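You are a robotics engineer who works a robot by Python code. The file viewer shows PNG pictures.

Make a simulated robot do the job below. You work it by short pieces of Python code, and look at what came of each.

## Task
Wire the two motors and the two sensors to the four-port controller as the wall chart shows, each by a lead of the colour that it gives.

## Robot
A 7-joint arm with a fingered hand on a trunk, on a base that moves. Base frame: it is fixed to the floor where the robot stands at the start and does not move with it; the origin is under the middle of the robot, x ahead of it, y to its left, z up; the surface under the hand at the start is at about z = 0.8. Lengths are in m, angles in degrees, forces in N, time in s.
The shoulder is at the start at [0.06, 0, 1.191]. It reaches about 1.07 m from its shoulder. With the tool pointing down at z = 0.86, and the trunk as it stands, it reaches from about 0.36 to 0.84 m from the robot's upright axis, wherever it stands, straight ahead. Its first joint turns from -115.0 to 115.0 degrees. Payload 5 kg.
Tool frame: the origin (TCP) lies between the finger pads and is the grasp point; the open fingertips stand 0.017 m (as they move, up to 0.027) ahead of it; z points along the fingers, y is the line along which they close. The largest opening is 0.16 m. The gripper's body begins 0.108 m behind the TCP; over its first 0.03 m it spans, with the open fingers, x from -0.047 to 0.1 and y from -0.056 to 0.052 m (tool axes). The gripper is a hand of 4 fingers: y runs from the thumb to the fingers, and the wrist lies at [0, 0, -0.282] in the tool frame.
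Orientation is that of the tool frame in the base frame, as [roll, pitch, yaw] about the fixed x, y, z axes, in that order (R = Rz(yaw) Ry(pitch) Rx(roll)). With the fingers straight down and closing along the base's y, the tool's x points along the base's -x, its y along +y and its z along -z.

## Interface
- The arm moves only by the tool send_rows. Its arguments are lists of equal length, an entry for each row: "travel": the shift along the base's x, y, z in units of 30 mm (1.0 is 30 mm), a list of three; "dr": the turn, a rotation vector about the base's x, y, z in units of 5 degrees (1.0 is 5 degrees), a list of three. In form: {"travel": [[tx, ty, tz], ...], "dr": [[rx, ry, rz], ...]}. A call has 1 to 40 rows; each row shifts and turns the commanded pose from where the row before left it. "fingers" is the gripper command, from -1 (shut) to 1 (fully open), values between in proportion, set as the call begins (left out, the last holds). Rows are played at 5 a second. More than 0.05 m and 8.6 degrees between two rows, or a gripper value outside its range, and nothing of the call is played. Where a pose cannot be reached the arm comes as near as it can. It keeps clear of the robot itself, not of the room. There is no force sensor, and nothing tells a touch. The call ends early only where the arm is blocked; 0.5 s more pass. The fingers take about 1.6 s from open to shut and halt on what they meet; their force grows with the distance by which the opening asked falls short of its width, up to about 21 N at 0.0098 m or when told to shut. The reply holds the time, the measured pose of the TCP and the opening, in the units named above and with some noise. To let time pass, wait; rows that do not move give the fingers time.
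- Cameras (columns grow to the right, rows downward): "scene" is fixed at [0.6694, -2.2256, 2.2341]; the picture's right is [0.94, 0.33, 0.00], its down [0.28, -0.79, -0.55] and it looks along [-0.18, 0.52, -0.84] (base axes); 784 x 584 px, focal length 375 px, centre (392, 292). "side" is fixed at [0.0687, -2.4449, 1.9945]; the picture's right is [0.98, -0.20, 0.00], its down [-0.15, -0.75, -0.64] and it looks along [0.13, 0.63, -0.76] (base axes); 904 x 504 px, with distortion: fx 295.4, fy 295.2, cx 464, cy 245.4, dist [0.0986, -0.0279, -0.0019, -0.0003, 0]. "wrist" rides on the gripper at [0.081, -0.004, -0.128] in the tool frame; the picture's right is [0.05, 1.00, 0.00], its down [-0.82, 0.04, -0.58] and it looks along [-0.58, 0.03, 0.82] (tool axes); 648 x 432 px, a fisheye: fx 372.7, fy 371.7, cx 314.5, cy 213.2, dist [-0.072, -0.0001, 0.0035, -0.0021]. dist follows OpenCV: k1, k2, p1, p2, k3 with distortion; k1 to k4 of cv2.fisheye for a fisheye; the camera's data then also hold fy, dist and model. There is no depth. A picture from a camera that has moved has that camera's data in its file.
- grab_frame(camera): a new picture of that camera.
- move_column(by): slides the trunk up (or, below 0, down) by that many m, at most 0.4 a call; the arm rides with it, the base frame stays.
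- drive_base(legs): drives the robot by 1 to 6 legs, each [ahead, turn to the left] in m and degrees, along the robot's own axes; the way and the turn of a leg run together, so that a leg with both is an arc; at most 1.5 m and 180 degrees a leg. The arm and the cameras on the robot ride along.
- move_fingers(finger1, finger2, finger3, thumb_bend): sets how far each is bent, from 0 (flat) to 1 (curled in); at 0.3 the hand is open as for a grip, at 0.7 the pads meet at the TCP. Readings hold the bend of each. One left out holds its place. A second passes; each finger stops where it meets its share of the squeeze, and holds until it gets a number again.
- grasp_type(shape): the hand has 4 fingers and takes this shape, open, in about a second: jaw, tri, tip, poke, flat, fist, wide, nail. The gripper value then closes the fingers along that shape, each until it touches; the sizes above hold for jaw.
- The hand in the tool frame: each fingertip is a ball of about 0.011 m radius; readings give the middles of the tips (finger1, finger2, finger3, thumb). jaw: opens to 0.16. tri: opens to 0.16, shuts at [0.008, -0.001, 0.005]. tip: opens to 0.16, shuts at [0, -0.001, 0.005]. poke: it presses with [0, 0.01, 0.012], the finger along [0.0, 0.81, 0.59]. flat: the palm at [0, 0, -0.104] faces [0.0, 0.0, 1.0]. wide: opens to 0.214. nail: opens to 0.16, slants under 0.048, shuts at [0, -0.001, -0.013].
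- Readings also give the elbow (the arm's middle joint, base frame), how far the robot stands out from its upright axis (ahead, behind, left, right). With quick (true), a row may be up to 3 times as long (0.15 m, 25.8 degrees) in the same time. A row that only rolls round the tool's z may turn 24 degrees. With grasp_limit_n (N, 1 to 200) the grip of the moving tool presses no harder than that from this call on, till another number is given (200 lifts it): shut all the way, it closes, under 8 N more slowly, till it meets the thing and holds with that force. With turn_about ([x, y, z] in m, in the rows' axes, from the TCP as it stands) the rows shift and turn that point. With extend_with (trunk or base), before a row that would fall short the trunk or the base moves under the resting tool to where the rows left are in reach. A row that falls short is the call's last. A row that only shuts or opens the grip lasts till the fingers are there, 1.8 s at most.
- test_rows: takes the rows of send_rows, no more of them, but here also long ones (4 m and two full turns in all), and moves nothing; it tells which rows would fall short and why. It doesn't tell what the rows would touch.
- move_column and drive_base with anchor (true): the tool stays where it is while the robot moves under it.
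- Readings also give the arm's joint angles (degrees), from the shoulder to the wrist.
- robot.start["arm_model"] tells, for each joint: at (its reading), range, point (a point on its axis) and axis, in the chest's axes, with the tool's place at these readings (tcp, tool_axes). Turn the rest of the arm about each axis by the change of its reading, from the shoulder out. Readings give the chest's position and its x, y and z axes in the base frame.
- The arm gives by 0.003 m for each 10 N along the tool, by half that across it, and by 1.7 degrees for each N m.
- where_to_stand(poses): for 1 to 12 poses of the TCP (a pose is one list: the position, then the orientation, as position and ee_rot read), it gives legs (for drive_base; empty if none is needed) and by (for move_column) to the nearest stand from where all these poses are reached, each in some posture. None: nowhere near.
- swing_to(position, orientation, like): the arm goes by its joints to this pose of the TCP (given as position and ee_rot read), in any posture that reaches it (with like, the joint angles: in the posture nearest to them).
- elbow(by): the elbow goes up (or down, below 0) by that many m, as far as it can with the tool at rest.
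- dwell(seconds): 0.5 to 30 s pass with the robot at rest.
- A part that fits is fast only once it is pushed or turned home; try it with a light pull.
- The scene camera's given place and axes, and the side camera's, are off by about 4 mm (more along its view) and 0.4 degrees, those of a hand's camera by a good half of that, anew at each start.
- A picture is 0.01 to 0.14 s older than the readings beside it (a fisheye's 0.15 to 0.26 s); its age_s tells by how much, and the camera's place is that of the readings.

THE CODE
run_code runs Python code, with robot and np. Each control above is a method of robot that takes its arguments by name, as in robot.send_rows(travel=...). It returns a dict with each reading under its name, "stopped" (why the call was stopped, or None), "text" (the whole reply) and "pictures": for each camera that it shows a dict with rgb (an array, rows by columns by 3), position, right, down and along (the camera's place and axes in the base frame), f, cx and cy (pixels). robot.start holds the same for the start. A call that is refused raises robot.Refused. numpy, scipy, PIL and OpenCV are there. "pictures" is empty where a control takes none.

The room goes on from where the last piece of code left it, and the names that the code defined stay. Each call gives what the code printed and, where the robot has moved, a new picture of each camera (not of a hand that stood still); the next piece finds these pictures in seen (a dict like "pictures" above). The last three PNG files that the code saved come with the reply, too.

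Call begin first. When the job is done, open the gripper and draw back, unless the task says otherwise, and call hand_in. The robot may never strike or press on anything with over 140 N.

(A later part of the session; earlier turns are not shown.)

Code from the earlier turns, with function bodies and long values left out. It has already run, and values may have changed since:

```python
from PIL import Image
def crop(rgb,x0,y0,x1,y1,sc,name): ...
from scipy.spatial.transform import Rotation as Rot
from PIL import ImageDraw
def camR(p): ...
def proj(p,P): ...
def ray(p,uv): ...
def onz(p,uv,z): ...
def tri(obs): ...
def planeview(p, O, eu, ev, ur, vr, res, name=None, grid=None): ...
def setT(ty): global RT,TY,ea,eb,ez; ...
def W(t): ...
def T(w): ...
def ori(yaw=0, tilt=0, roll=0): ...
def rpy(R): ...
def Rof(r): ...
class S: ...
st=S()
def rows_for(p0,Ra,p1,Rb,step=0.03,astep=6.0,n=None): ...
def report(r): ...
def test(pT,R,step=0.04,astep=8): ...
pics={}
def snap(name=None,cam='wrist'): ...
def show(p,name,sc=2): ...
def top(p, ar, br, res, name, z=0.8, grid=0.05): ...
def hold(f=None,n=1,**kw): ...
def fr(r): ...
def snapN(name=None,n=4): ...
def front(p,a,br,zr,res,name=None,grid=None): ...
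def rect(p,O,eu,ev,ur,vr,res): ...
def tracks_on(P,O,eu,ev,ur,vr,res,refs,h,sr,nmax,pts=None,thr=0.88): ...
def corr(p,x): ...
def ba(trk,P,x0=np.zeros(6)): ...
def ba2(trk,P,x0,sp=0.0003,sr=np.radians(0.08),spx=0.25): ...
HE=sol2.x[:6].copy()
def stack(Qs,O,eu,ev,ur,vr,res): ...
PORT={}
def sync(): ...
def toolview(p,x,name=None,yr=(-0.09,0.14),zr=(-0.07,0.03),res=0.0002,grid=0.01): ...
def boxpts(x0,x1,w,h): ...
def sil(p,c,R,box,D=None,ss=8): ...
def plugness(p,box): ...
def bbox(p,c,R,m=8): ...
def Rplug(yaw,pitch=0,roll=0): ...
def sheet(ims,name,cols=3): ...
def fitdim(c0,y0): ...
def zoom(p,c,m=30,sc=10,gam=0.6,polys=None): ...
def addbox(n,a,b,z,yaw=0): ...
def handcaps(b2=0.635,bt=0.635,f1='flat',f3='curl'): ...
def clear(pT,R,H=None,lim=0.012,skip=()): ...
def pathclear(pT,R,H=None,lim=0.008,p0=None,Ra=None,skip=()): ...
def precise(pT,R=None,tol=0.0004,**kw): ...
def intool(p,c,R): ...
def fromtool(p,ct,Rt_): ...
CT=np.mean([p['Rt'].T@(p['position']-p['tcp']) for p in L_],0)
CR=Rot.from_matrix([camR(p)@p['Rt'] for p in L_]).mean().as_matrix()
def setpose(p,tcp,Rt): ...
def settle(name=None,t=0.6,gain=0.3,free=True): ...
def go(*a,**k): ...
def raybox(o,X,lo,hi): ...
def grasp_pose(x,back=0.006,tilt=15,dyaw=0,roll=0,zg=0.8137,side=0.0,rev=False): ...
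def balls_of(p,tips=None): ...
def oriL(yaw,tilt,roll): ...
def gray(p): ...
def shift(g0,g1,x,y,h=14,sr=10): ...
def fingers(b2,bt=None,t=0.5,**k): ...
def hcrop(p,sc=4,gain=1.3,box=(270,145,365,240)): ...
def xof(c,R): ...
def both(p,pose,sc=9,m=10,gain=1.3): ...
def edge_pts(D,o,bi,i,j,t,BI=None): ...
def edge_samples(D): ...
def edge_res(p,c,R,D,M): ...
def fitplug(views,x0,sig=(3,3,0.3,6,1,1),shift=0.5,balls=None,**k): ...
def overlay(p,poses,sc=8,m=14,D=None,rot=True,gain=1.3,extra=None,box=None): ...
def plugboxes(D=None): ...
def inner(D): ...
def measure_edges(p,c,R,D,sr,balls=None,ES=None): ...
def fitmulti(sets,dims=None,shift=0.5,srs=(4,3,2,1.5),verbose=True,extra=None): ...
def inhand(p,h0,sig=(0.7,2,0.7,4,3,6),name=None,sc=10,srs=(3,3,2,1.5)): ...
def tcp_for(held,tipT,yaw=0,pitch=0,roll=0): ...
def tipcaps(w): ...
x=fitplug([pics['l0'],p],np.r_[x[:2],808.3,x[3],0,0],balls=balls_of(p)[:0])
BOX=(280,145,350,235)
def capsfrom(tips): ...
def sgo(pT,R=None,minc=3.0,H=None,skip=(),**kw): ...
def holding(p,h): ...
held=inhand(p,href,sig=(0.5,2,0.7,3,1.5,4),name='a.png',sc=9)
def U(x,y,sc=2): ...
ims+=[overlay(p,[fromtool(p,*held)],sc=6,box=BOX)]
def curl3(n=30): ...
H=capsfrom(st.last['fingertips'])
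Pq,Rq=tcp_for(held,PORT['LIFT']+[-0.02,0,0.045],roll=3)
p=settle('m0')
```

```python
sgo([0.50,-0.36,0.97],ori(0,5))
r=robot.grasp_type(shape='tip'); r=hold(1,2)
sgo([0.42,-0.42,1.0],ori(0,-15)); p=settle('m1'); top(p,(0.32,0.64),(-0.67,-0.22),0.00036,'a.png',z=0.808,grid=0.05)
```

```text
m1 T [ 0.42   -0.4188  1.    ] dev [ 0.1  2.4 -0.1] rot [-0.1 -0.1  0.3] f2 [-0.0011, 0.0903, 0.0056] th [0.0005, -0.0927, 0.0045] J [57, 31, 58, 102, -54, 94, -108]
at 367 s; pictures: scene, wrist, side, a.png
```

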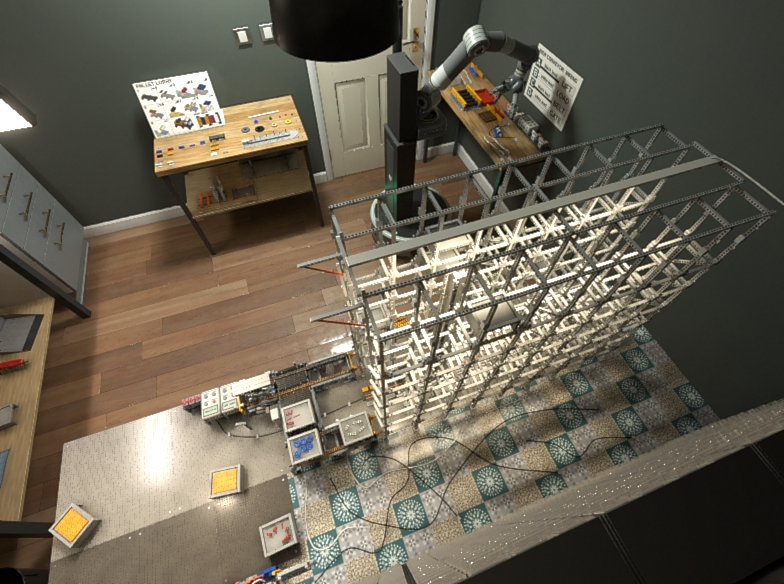

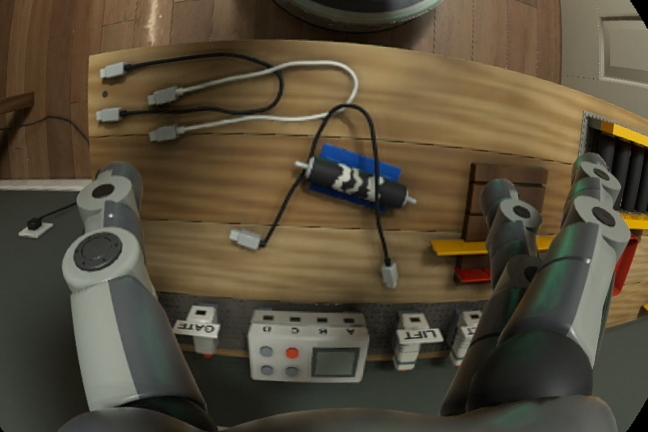

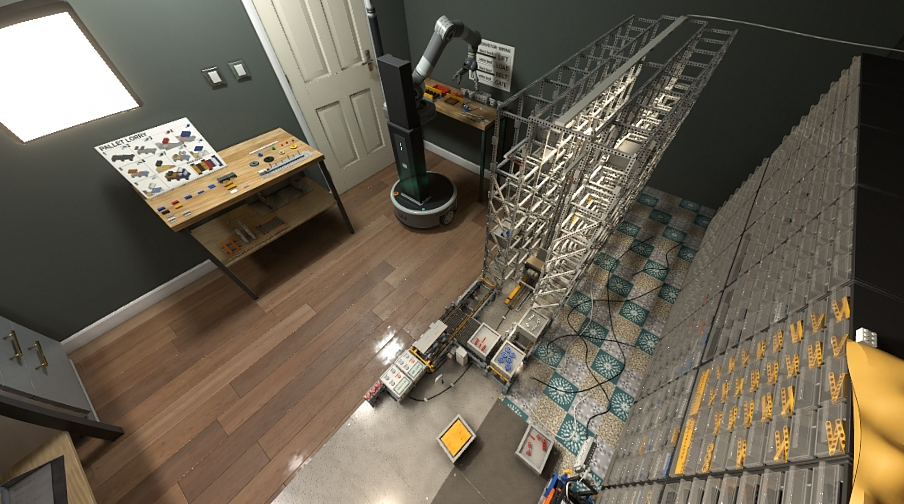

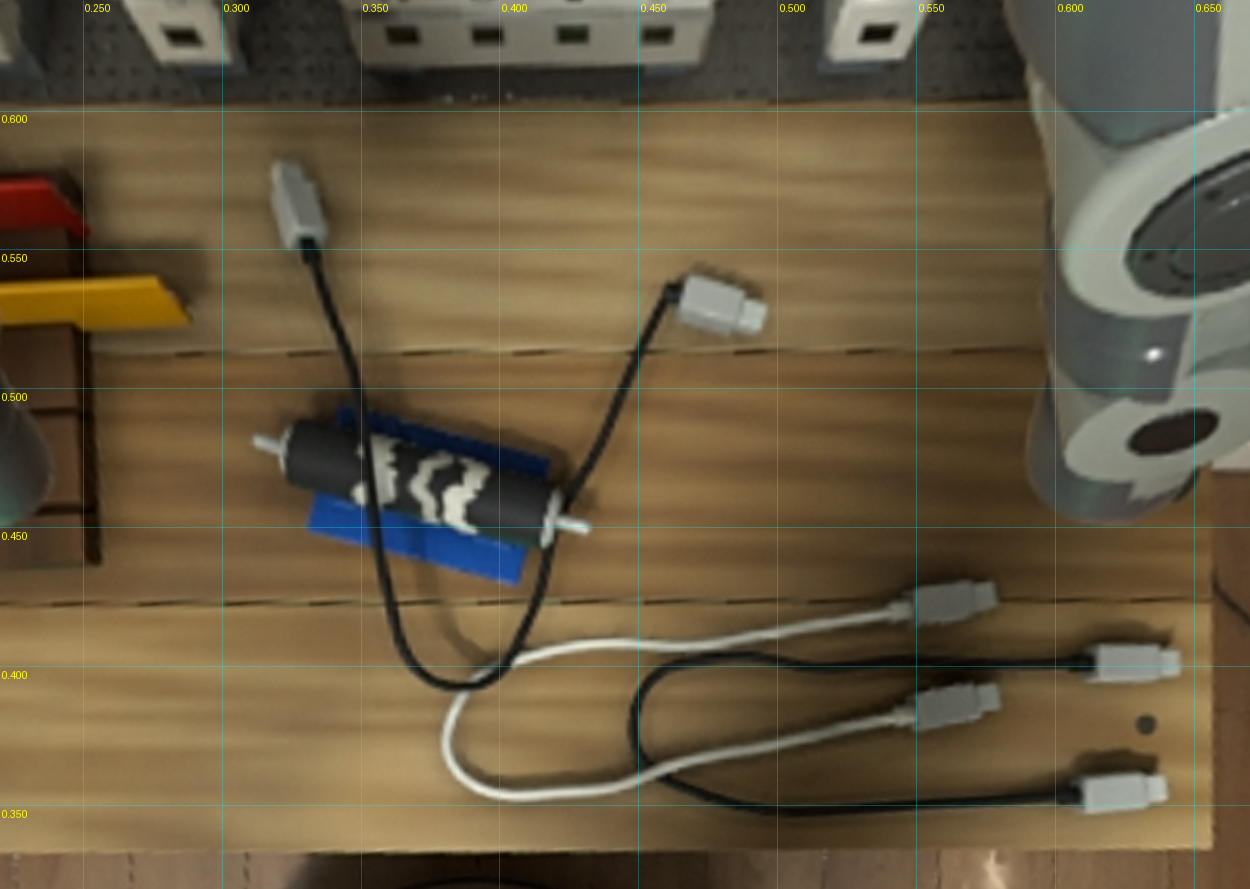

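```python
r=hold(-0.70,4)
sgo([0.48,-0.40,0.98],ori(-90,0)); sgo([0.52,-0.35,0.95],ori(-170,-10)); sgo([0.56,-0.329,0.865],ori(-172,-10)); p=settle('n0')
x=fitplug([pics['m1'],p],[563,-328,808.3,12,0,0],sig=(3,3,0.3,8,3,3)); sheet([overlay(q,[ps[:2]],sc=8,m=12) for q,ps in zip([pics['m1'],p],fitplug.poses)],'a.png',2)
for dy in [0,-5,-10]:
    for tl in [-10,-20]:
        Pg,Rg=grasp_pose(x,zg=0.8143,back=0.0,tilt=tl,rev=True,dyaw=dy); print(dy,tl,np.round(Pg,4),clear(Pg,Rg,capsfrom(st.last['fingertips'])))
```

```text
clear {'f1/ctrl': 0.5, 'f1/buttons': 5.7}
Traceback (most recent call last):
  File "code54", line 3, in <module>
    sgo([0.48,-0.40,0.98],ori(-90,0)); sgo([0.52,-0.35,0.95],ori(-170,-10)); sgo([0.56,-0.329,0.865],ori(-172,-10)); p=settle('n0')
                                                                             ~~~^^^^^^^^^^^^^^^^^^^^^^^^^^^^^^^^^^^
  File "code45", line 18, in sgo
    if c and min(c.values())<minc: raise RuntimeError('too close')
                                   ^^^^^^^^^^^^^^^^^^^^^^^^^^^^^^^
RuntimeError: too close
at 377 s; pictures: scene, wrist, side
```

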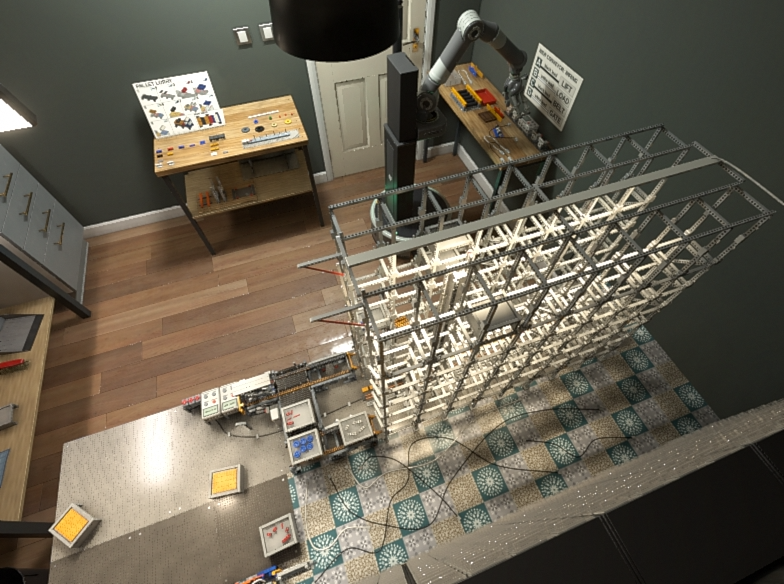

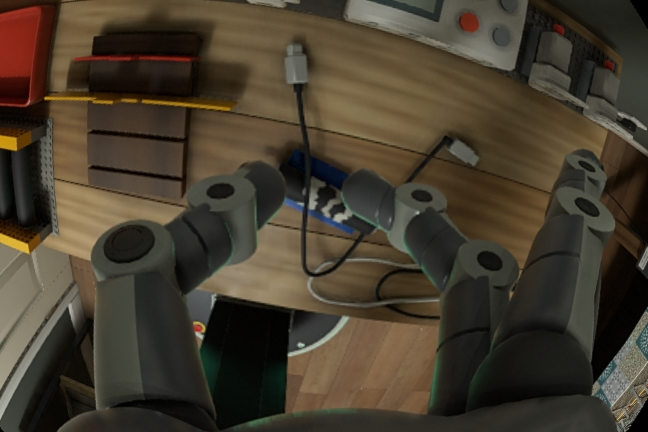

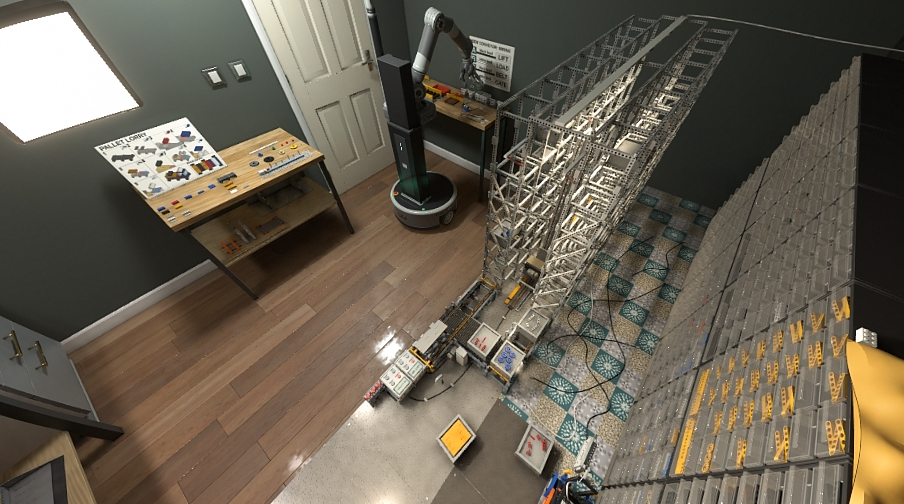

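```python
p=settle('n0')
x=fitplug([pics['m1'],p],[563,-328,808.3,12,0,0],sig=(3,3,0.3,8,3,3)); sheet([overlay(q,[ps[:2]],sc=10,m=10) for q,ps in zip([pics['m1'],p],fitplug.poses)],'a.png',2)
H=capsfrom(st.last['fingertips'])
for dy in [-5,-10,-15,-20]:
    for tl in [-5,-15]:
        Pg,Rg=grasp_pose(x,zg=0.8143,back=0.002,tilt=tl,rev=True,dyaw=dy); print(dy,tl,np.round(Pg,4),clear(Pg,Rg,H))
```

```text
n0 T [ 0.52   -0.3499  0.9504] dev [-0.   0.2  0.9] rot [ 0.1  0.1 -0.1] f2 [-0.0001, 0.0217, 0.0065] th [0.0001, -0.0247, 0.0046] J [31, 21, 29, 110, -25, 49, 73]
fit [ 561.01 -327.59  808.41   16.37    0.73  -12.08] sd [0.4  0.37 0.29 0.53 1.69 2.01] n 40 med 0.35
-5 -5 [ 0.5587 -0.3282  0.8193] {'f2/table': -0.7, 'th/table': -0.8, 'f1/ctrl': -16.2, 'f1/buttons': -2.5, 'th/yel': 7.1}
-5 -15 [ 0.5578 -0.3284  0.8191] {'f2/table': -0.6, 'f3/table': 11.5, 'th/table': -0.8, 'f1/ctrl': -12.5, 'f1/buttons': 1.2, 'th/yel': 2.1}
-10 -5 [ 0.5587 -0.3282  0.8193] {'f2/table': -0.7, 'th/table': -0.8, 'f1/ctrl': -6.1, 'f1/buttons': 7.6, 'th/yel': 10.3}
-10 -15 [ 0.5578 -0.3283  0.8191] {'f2/table': -0.6, 'f3/table': 11.5, 'th/table': -0.8, 'f1/ctrl': -2.3, 'f1/buttons': 11.4, 'th/yel': 5.2}
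-15 -5 [ 0.5587 -0.3282  0.8193] {'f2/table': -0.7, 'th/table': -0.8, 'f1/ctrl': 4.4}
-15 -15 [ 0.5578 -0.3282  0.8191] {'f2/table': -0.6, 'f3/table': 11.5, 'th/table': -0.8, 'f1/ctrl': 8.1, 'th/yel': 8.4}
-20 -5 [ 0.5587 -0.3281  0.8193] {'f2/table': -0.7, 'th/table': -0.8}
-20 -15 [ 0.5578 -0.3281  0.8191] {'f2/table': -0.6, 'f3/table': 11.5, 'th/table': -0.8, 'th/yel': 11.7}
at 378 s; pictures: scene, wrist, side, a.png
```

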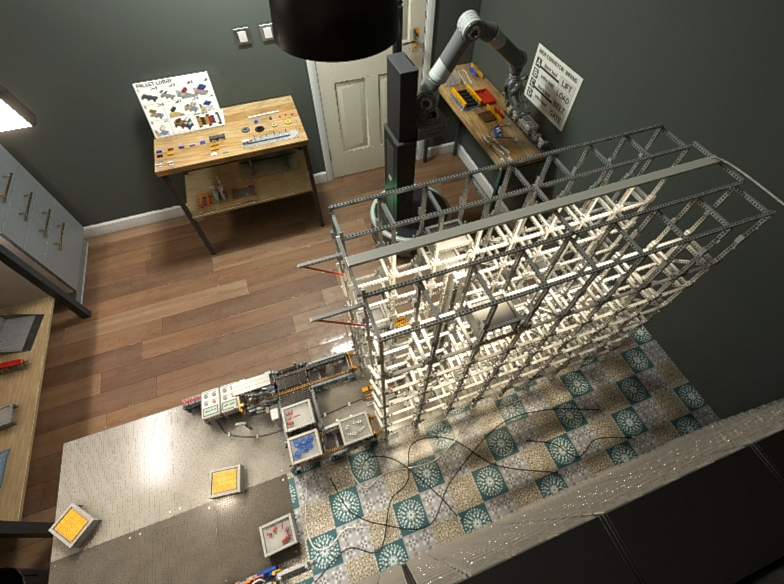

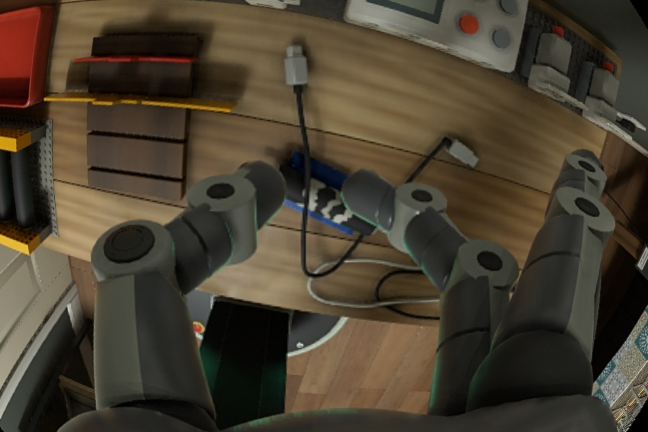

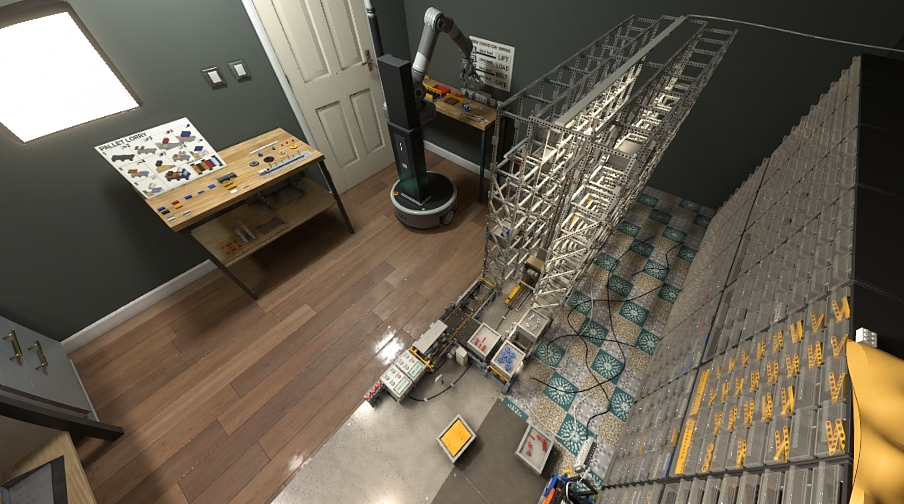

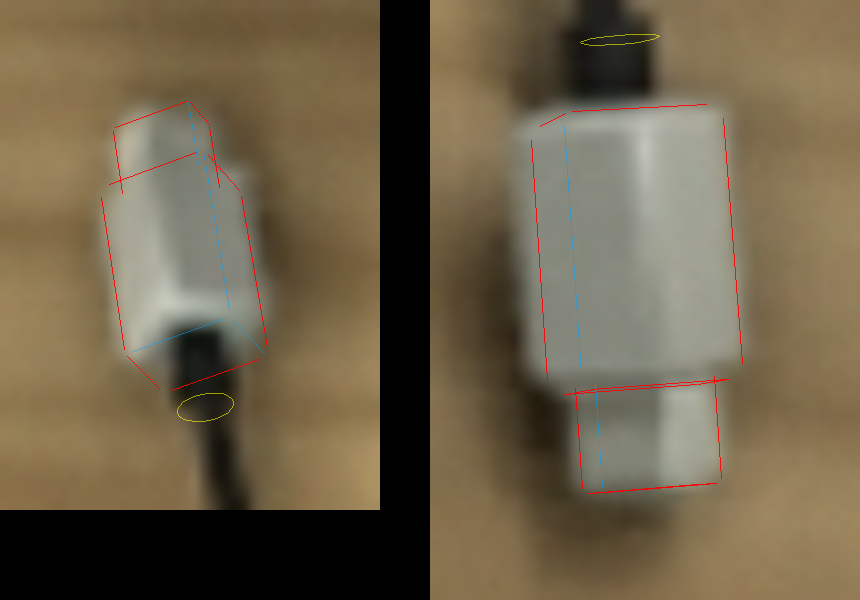

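```python
sgo([0.545,-0.33,0.89],ori(-185,-15)); p=settle('n1')
vs=[pics['m0'],pics['m1'],pics['n0'],pics['n1']]
for ro in [35,-50]:
    x=fitplug(vs,[561,-327.6,809.5,15,0,ro],sig=(3,3,3,8,8,15),srs=(4,4,3,2,1.5))
    sheet([overlay(q,[ps[:2]],sc=7,m=12) for q,ps in zip(vs,fitplug.poses)],'a.png' if ro>0 else 'b.png',4)
```

```text
n1 T [ 0.5449 -0.33    0.8906] dev [-0.3  0.1  1.2] rot [-0.1 -0.1 -0.2] f2 [-0.0001, 0.0217, 0.0065] th [0.0001, -0.0247, 0.0046] J [20, 26, 21, 113, -30, 34, 104]
fit [ 560.71 -328.04  812.49   17.13   -8.38   33.94] sd [0.3  0.26 0.55 0.25 0.6  1.29] n 89 med 0.19
fit [ 560.97 -327.97  812.69   17.44   -5.36  -42.98] sd [0.3  0.26 0.57 0.27 0.71 1.46] n 87 med 0.23
at 380 s; pictures: scene, wrist, side, a.png, b.png
```

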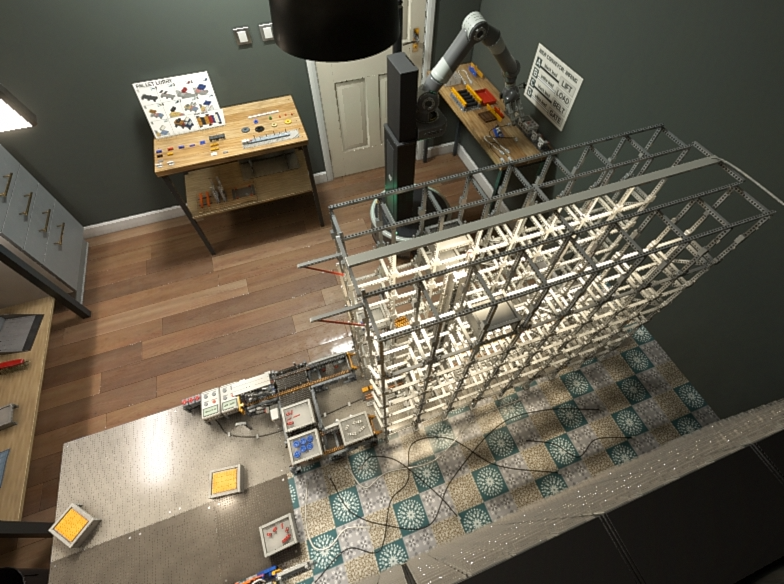

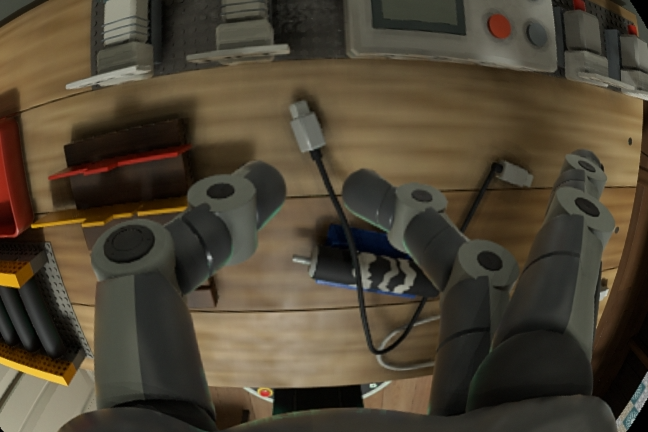

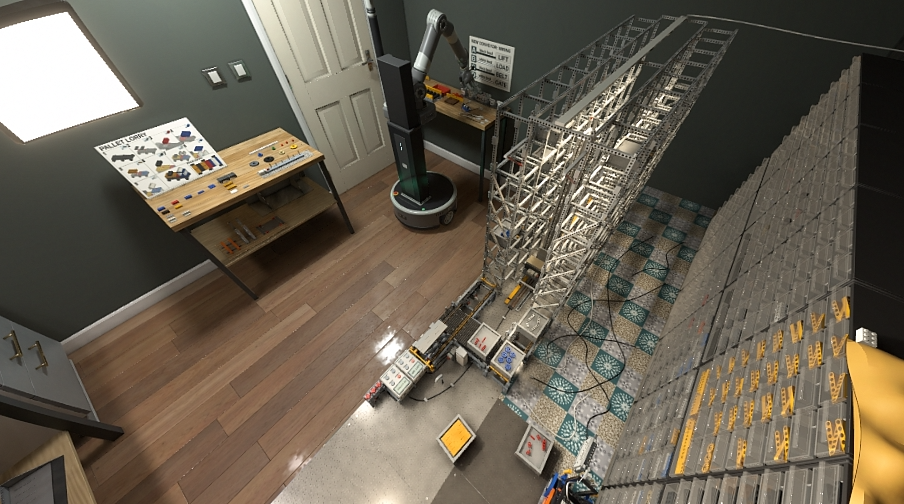

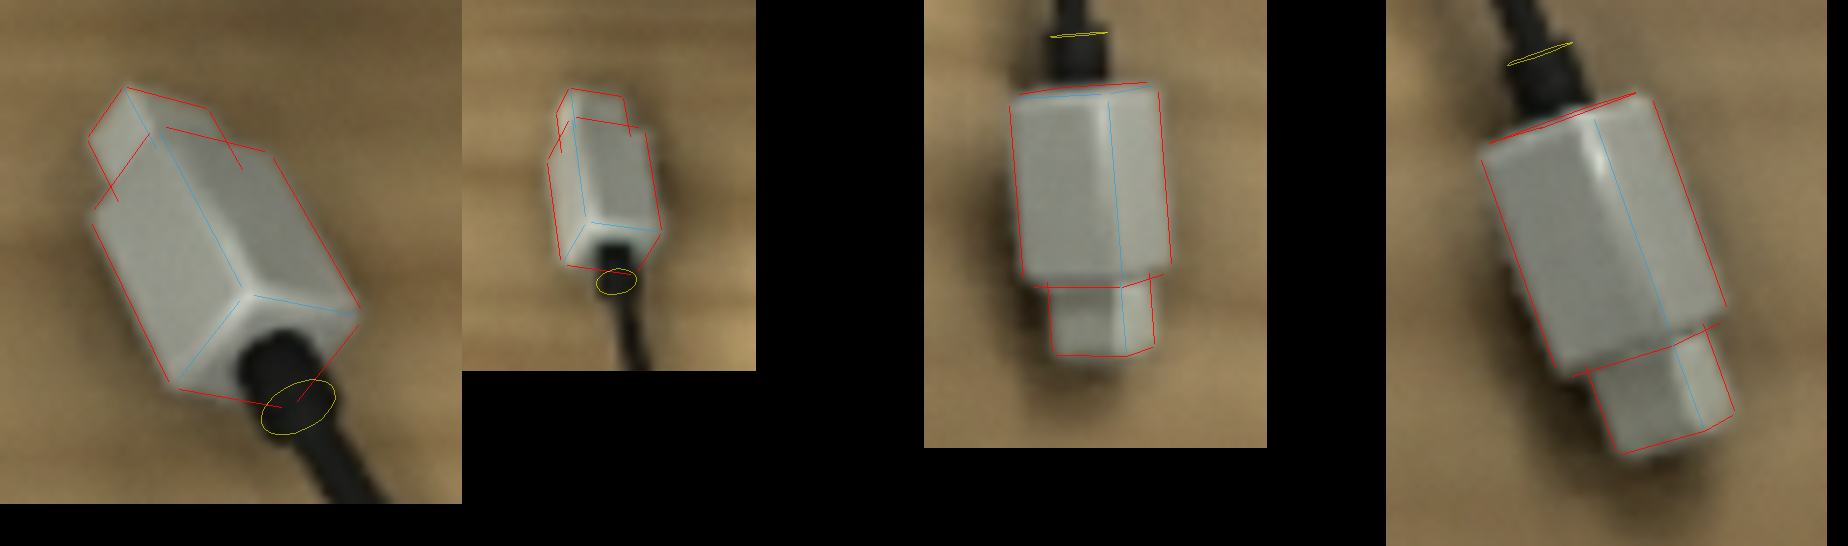

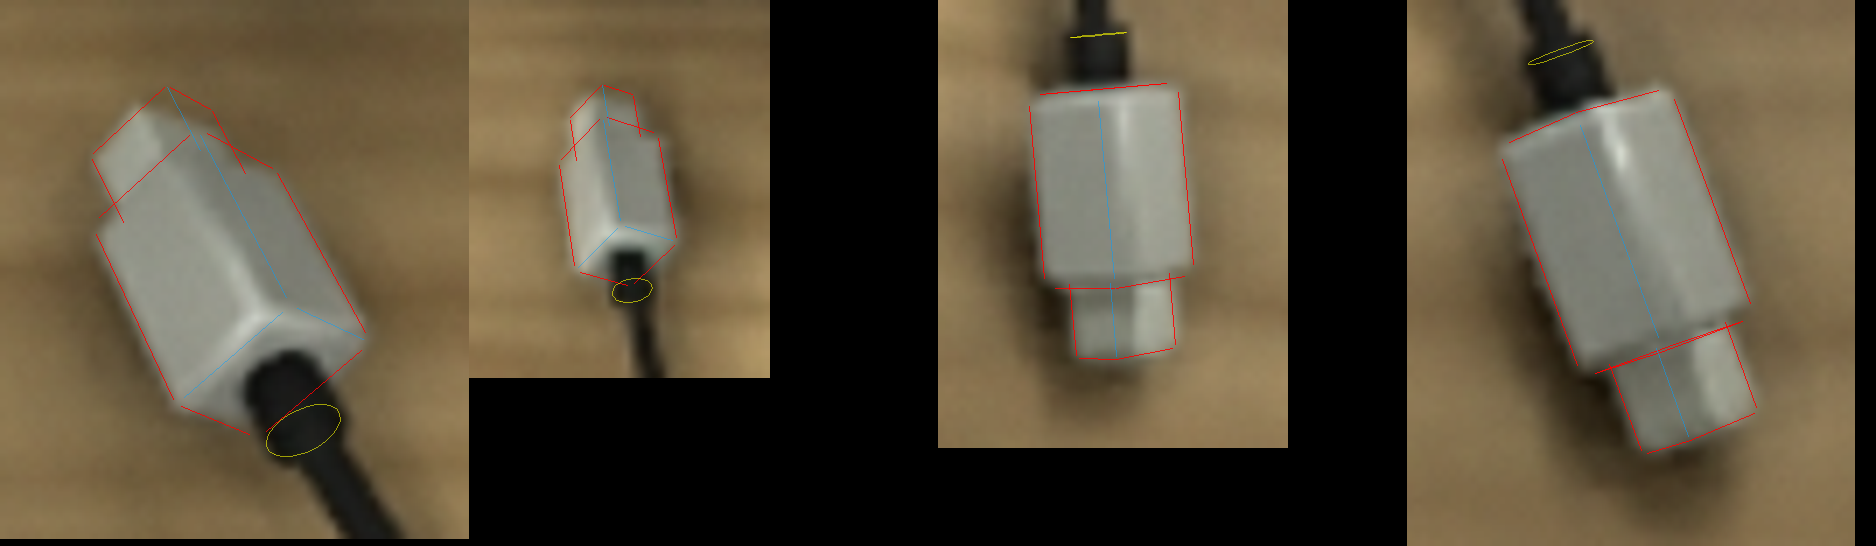

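```python
x=np.array([560.7,-328.0,812.5,17.1,-8.4,34])
Pg,Rg=grasp_pose(x,zg=0.8153,back=0.001,tilt=-15,rev=True,dyaw=-19); print(clear(Pg,Rg,capsfrom(st.last['fingertips'])))
r=hold(-0.62,3); fr(r)
sgo(Pg+[0,0,0.03],Rg,step=0.015); sgo(Pg,minc=0,step=0.005); p=settle('n2')
BOX2=(270,125,365,225); ims=[hcrop(p,4,1.5,BOX2)]
r=hold(-0.93,3,grasp_limit_n=14); p=settle('n3'); fr(st.last); ims+=[hcrop(p,4,1.5,BOX2)]
sgo(Pg+[0,0,0.012],minc=0,step=0.003); p=settle('n4'); fr(st.last); ims+=[hcrop(p,4,1.5,BOX2)]
sheet(ims,'a.png')
```

```text
{'f2/table': 0.4, 'th/table': 0.2, 'th/yel': 11.5}
w 0.0303 bend [0.03, 0.62, 0.01, 0.63] tips [[0.03, 0.1219, -0.0118], [0.0006, 0.0263, 0.0059], [-0.0308, 0.125, -0.0146], [0.0, -0.0273, 0.0035]] None
clear {'f2/table': 0.9, 'th/table': 1.2}
n2 T [ 0.5578 -0.3286  0.8205] dev [-1.3 -0.6  0.6] rot [-0.1  0.   0.1] f2 [0.0006, 0.0263, 0.0059] th [0.0, -0.0273, 0.0035] J [16, 35, 17, 111, -32, 26, 106]
n3 T [ 0.5576 -0.3286  0.8215] dev [-1.  -0.4  2.3] rot [-0.1 -0.1  0.1] f2 [0.0002, 0.011, 0.0051] th [0.0, -0.0125, 0.0032] J [16, 35, 17, 111, -32, 26, 106]
w 0.0075 bend [0.14, 0.7, 0.11, 0.69] tips [[0.03, 0.1107, -0.004], [0.0002, 0.011, 0.0051], [-0.0303, 0.1121, -0.0038], [0.0, -0.0125, 0.0032]] None
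clear {'f2/table': 1.9, 'f3/table': 2.3, 'th/table': 1.7}
n4 T [ 0.5582 -0.3282  0.8322] dev [-0.5  0.2  0.2] rot [-0.1  0.   0.1] f2 [-0.0003, 0.0133, 0.0061] th [-0.0004, -0.0149, 0.0042] J [17, 34, 17, 111, -32, 27, 104]
w 0.0067 bend [0.02, 0.69, 0.05, 0.68] tips [[0.0295, 0.1239, -0.0151], [-0.0003, 0.0133, 0.0061], [-0.0293, 0.1198, -0.0113], [-0.0004, -0.0149, 0.0042]] None
at 388 s; pictures: scene, wrist, side, a.png
```

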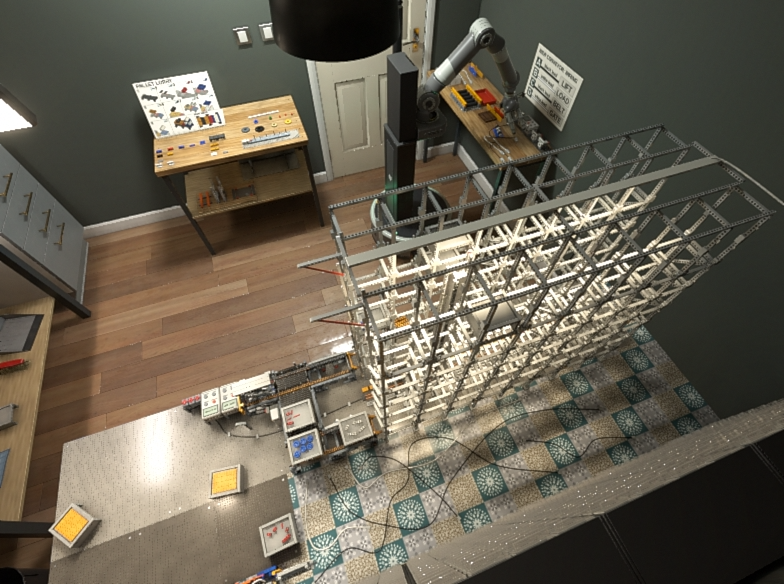

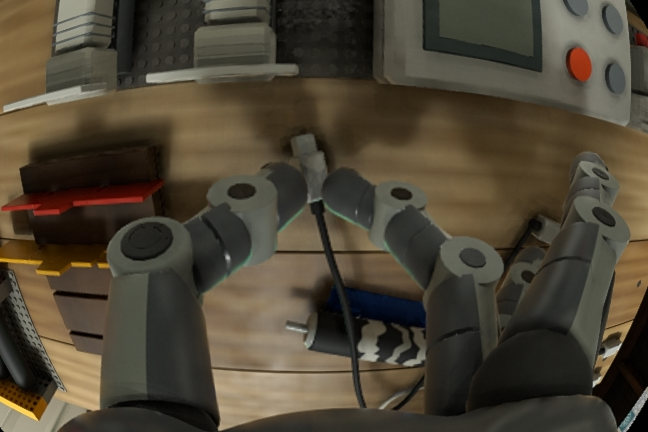

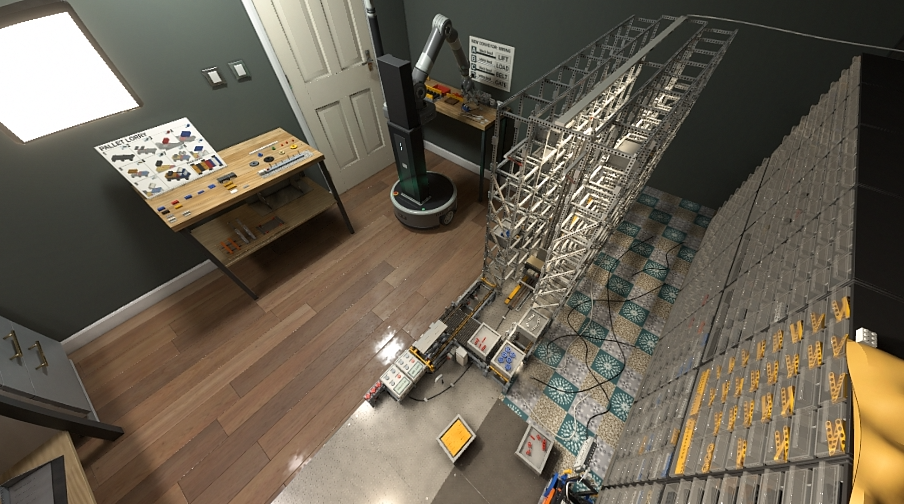

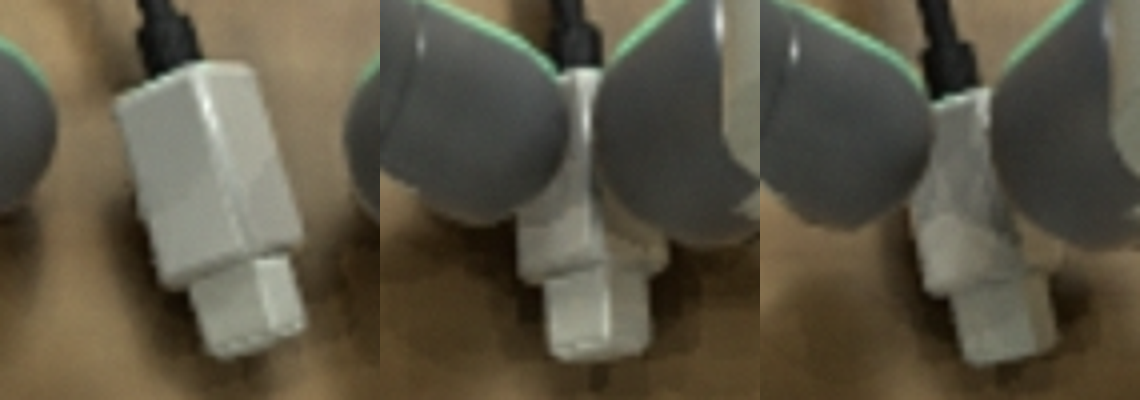

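```python
def circ(p,c,r):
    v=c-p['position']; d=np.linalg.norm(v); v/=d; u=np.cross(v,[0.3,0.5,0.1]); u/=np.linalg.norm(u); w=np.cross(v,u); th=np.linspace(0,2*np.pi,60)
    return c+r*d/np.sqrt(d*d-r*r)*(np.cos(th)[:,None]*u+np.sin(th)[:,None]*w)
def drawpolys(p,polys,box,sc=7,gain=1.5):
    x0,y0,x1,y1=box; im=Image.fromarray(np.clip(p['rgb'][y0:y1,x0:x1]*gain,0,255).astype(np.uint8)).resize(((x1-x0)*sc,(y1-y0)*sc),Image.BICUBIC); d=ImageDraw.Draw(im,'RGBA')
    for poly in polys: d.line([tuple(q) for q in (proj(p,poly)-[x0,y0]+0.5)*sc],fill=(0,255,0,220))
    return im.rotate(180)
ims=[]
for n in ['l0','h2','m0','n4']:
    q=pics[n]; t=q['tips']; ims.append(drawpolys(q,[circ(q,q['tcp']+q['Rt']@t[1],0.011),circ(q,q['tcp']+q['Rt']@t[3],0.013)],(200,145,430,245),4))
sheet(ims,'a.png',2)
```

```text
at 388 s; pictures: a.png
```

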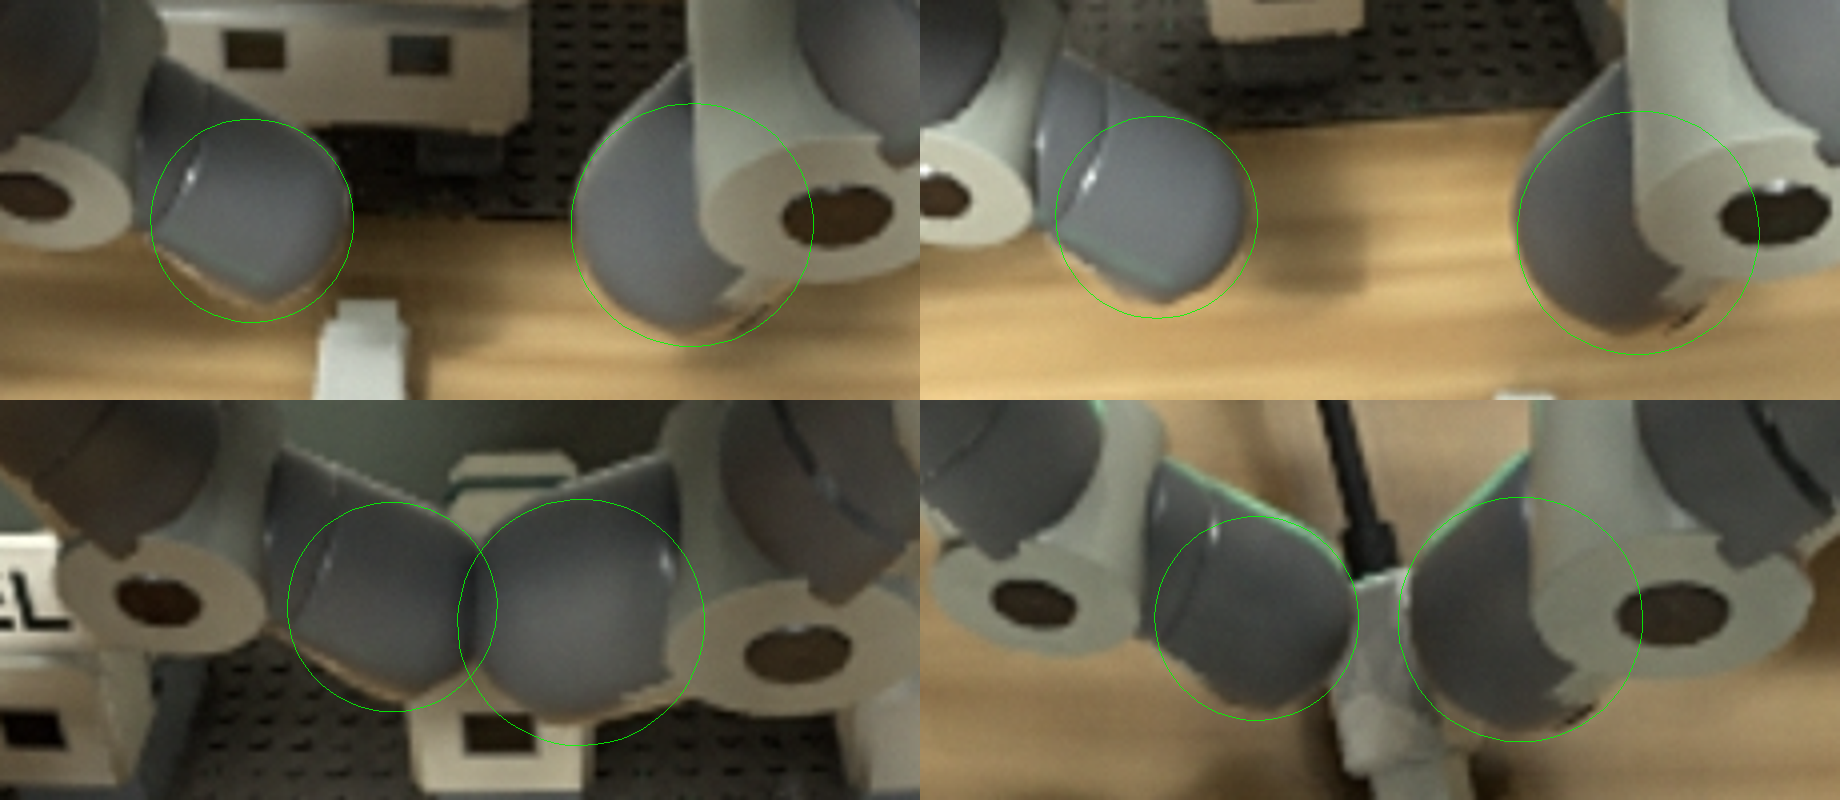

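```python
def carry(pT,R=None,n=6,box=None,step=0.005,minc=3.0,sc=3,gain=1.5):
    R=st.R if R is None else R; c=pathclear(pT,R,capsfrom(st.last['fingertips']))
    if c: print('clear',c)
    if c and min(c.values())<minc: raise RuntimeError('too close')
    p0=T(st.p); Ra=st.R; rv=Rot.from_matrix(R@Ra.T).as_rotvec(); ims=[]
    for k in range(1,n+1):
        r=go(p0+(np.asarray(pT)-p0)*k/n,Rot.from_rotvec(rv*k/n).as_matrix()@Ra,step=step,astep=2.0)
        t=np.array(r['fingertips']); gap=t[1,1]-t[3,1]-0.024
        ims.append(hcrop(snap(),sc,gain,box or BOX2)); print('  gap',round(gap*1000,1),t[1],t[3])
        if gap<0.0: print('LOST'); break
    return ims
ims=carry([0.56,-0.36,0.845],n=2,minc=1)+carry([0.562,-0.445,0.84],ori(-195,-12),n=6)
sheet(ims,'a.png',4); p=settle('n5')
```

```text
gap 4.2 [-0.0003  0.0133  0.0061] [-0.0004 -0.0149  0.0042]
  gap 4.2 [-0.0003  0.0133  0.0061] [-0.0004 -0.0149  0.0042]
  gap 4.2 [-0.0003  0.0133  0.0061] [-0.0004 -0.0149  0.0042]
  gap 4.2 [-0.0003  0.0133  0.0061] [-0.0004 -0.0149  0.0042]
  gap 4.2 [-0.0003  0.0133  0.0061] [-0.0004 -0.0149  0.0042]
  gap 4.2 [-0.0003  0.0133  0.0061] [-0.0004 -0.0149  0.0042]
  gap 4.2 [-0.0003  0.0133  0.0061] [-0.0004 -0.0149  0.0042]
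  gap 4.2 [-0.0003  0.0133  0.0061] [-0.0004 -0.0149  0.0042]
n5 T [ 0.562  -0.4453  0.8405] dev [ 0.1 -0.6  1.1] rot [ 0.1 -0.3 -0.2] f2 [-0.0003, 0.0133, 0.0061] th [-0.0004, -0.0149, 0.0042] J [26, 36, 16, 105, -28, 35, 100]
at 397 s; pictures: scene, wrist, side, a.png
```

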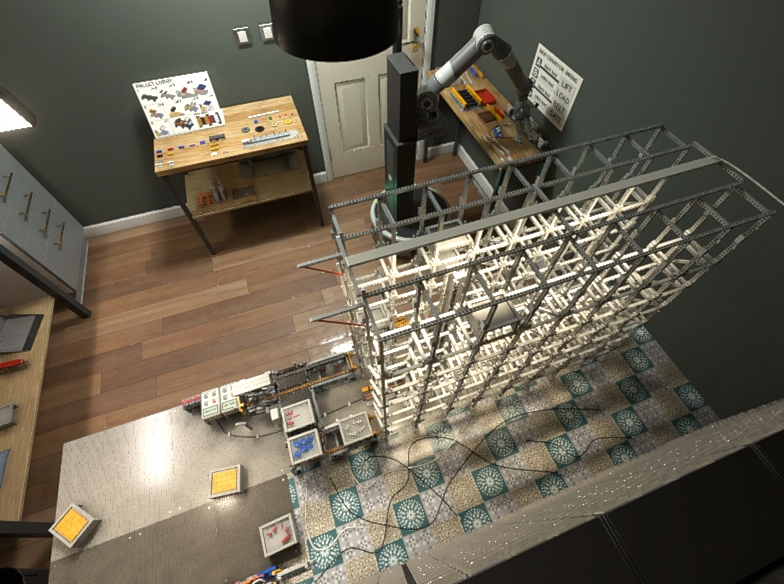

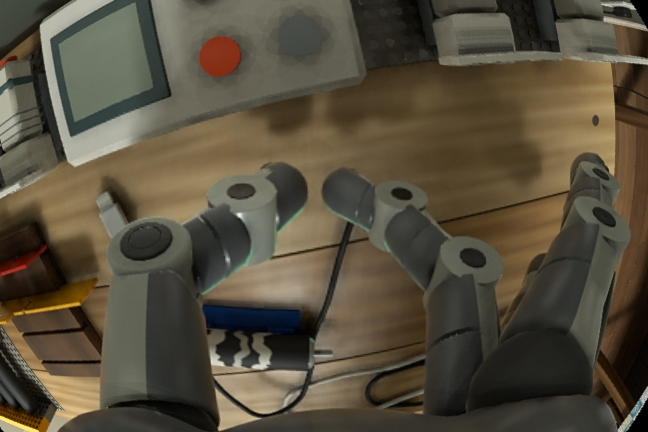

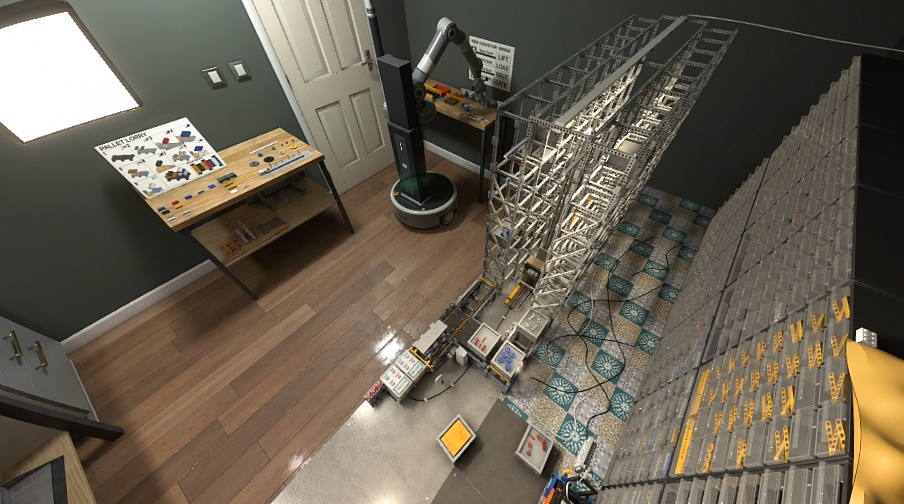

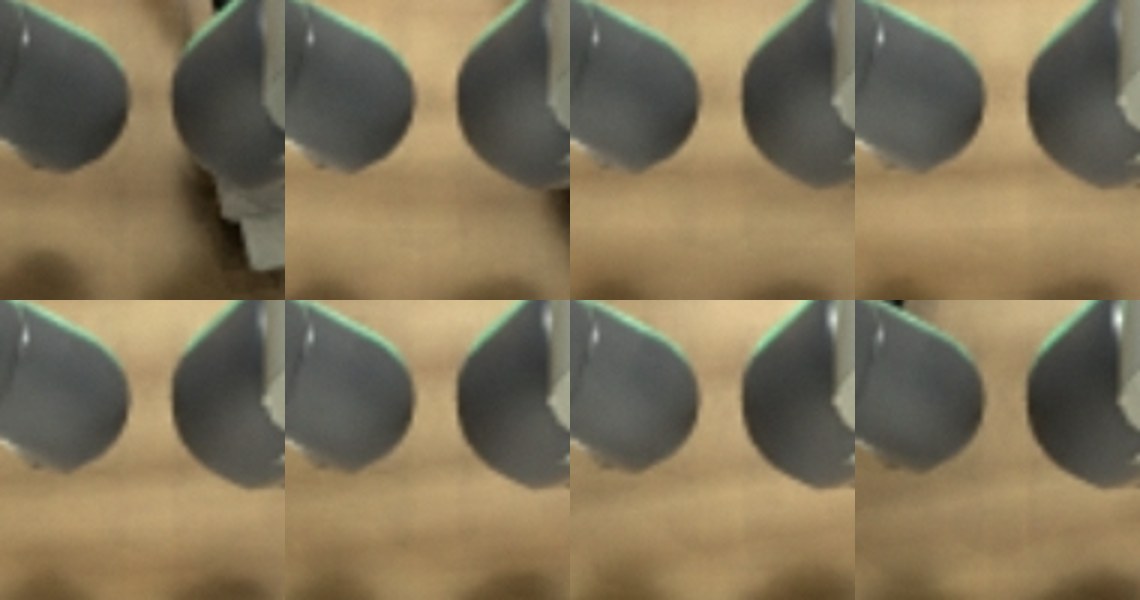

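```python
r=hold(-0.70,4); p=settle('o0'); tips=np.array(st.last['fingertips']); R=ori(-190,-5)
def touch(xy,R,z0,z1,ball=1,dz=0.001,thr=0.9):
    off=T(R@np.array([0,tips[ball,1],0.005])); P=np.array([xy[0]-off[0],xy[1]-off[1],z0])
    sgo(P+[0,0,0.012],R,minc=0); sgo(P,minc=0,step=0.006); p0=settle(gain=0.2); g0=gray(p0); out=[]
    for z in np.arange(z0-dz,z1-1e-6,-dz):
        go([P[0],P[1],z]); r=robot.dwell(seconds=0.5); st.last=r; q=snap(); g1=gray(q)
        s1=shift(g0,g1,420,196); s2=shift(g0,g1,221,191); qq=corr(q,HE); zc=(qq['position']-camR(qq).T@CR@CT)[2]
        print('   z',round(z,4),'meas',r['position'][2],round(zc,4),'f2',np.round(s1,2),'th',np.round(s2,2))
        if max(np.abs(s1).max(),np.abs(s2).max())>thr: break
    go([P[0],P[1],z0+0.012]); return q
x1=fitplug([pics['m1'],pics['n0'],pics['n1']],[529,-477,808.3,-103,0,0],sig=(3,3,2,6,2,2))
q1=touch(x1[:2]/1000,R,0.835,0.825)
q2=touch([0.555,-0.53],R,0.824,0.815)
sheet([hcrop(q,3,1.3,(180,120,460,260)) for q in (q1,q2)],'a.png',2)
```

```text
o0 T [ 0.5621 -0.4454  0.8407] dev [ 0.1 -0.4  0.8] rot [ 0.  -0.2 -0.1] f2 [0.0001, 0.0226, 0.0063] th [0.0011, -0.0237, 0.0039] J [26, 35, 16, 105, -28, 35, 100]
fit [ 530.34 -475.56  806.96 -106.92    1.18    0.88] sd [0.31 0.44 0.73 0.3  1.16 0.75] n 74 med 0.15
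None T [ 0.5339 -0.4532  0.8349] dev [ 0.1  0.1 -0.2] rot [0.1 0.  0. ] f2 [0.0001, 0.0226, 0.0063] th [0.0011, -0.0237, 0.0039] J [31, 37, 20, 103, -30, 44, 89]
   z 0.834 meas 0.8338 0.8336 f2 [0.  0.1] th [ 0.05 -0.01]
   z 0.833 meas 0.832 0.8327 f2 [-0.03  0.12] th [ 0.05 -0.02]
   z 0.832 meas 0.8317 0.8312 f2 [-0.06  0.02] th [ 0.06 -0.01]
   z 0.831 meas 0.8317 0.8313 f2 [-0.06  0.03] th [ 0.05 -0.03]
   z 0.83 meas 0.8311 0.8297 f2 [-0.19  0.13] th [ 0.06 -0.02]
   z 0.829 meas 0.8302 0.8299 f2 [-0. -0.] th [0.09 0.  ]
   z 0.828 meas 0.8301 0.8298 f2 [1.01 0.23] th [0.09 0.  ]
clear {'f2/table': 3.8, 'th/table': 4.6}
None T [ 0.559  -0.5073  0.8238] dev [ 1.   0.7 -0.4] rot [ 0.1 -0.1  0.1] f2 [0.0009, 0.0228, 0.0067] th [0.0011, -0.0237, 0.0039] J [34, 42, 19, 95, -31, 48, 82]
   z 0.823 meas 0.8235 0.823 f2 [-0.01  0.01] th [0.08 0.01]
   z 0.822 meas 0.8215 0.8219 f2 [ 0. -0.] th [ 0.07 -0.  ]
   z 0.821 meas 0.821 0.8211 f2 [0.01 0.01] th [ 0.09 -0.01]
   z 0.82 meas 0.821 0.8211 f2 [-0.    0.01] th [0.09 0.  ]
   z 0.819 meas 0.8185 0.8193 f2 [-0.09  0.01] th [ 0.09 -0.01]
   z 0.818 meas 0.8183 0.8192 f2 [-0.22  0.08] th [0.09 0.02]
   z 0.817 meas 0.8184 0.8192 f2 [-0.2   0.06] th [ 0.97 -0.44]
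at 419 s; pictures: scene, wrist, side, a.png
```

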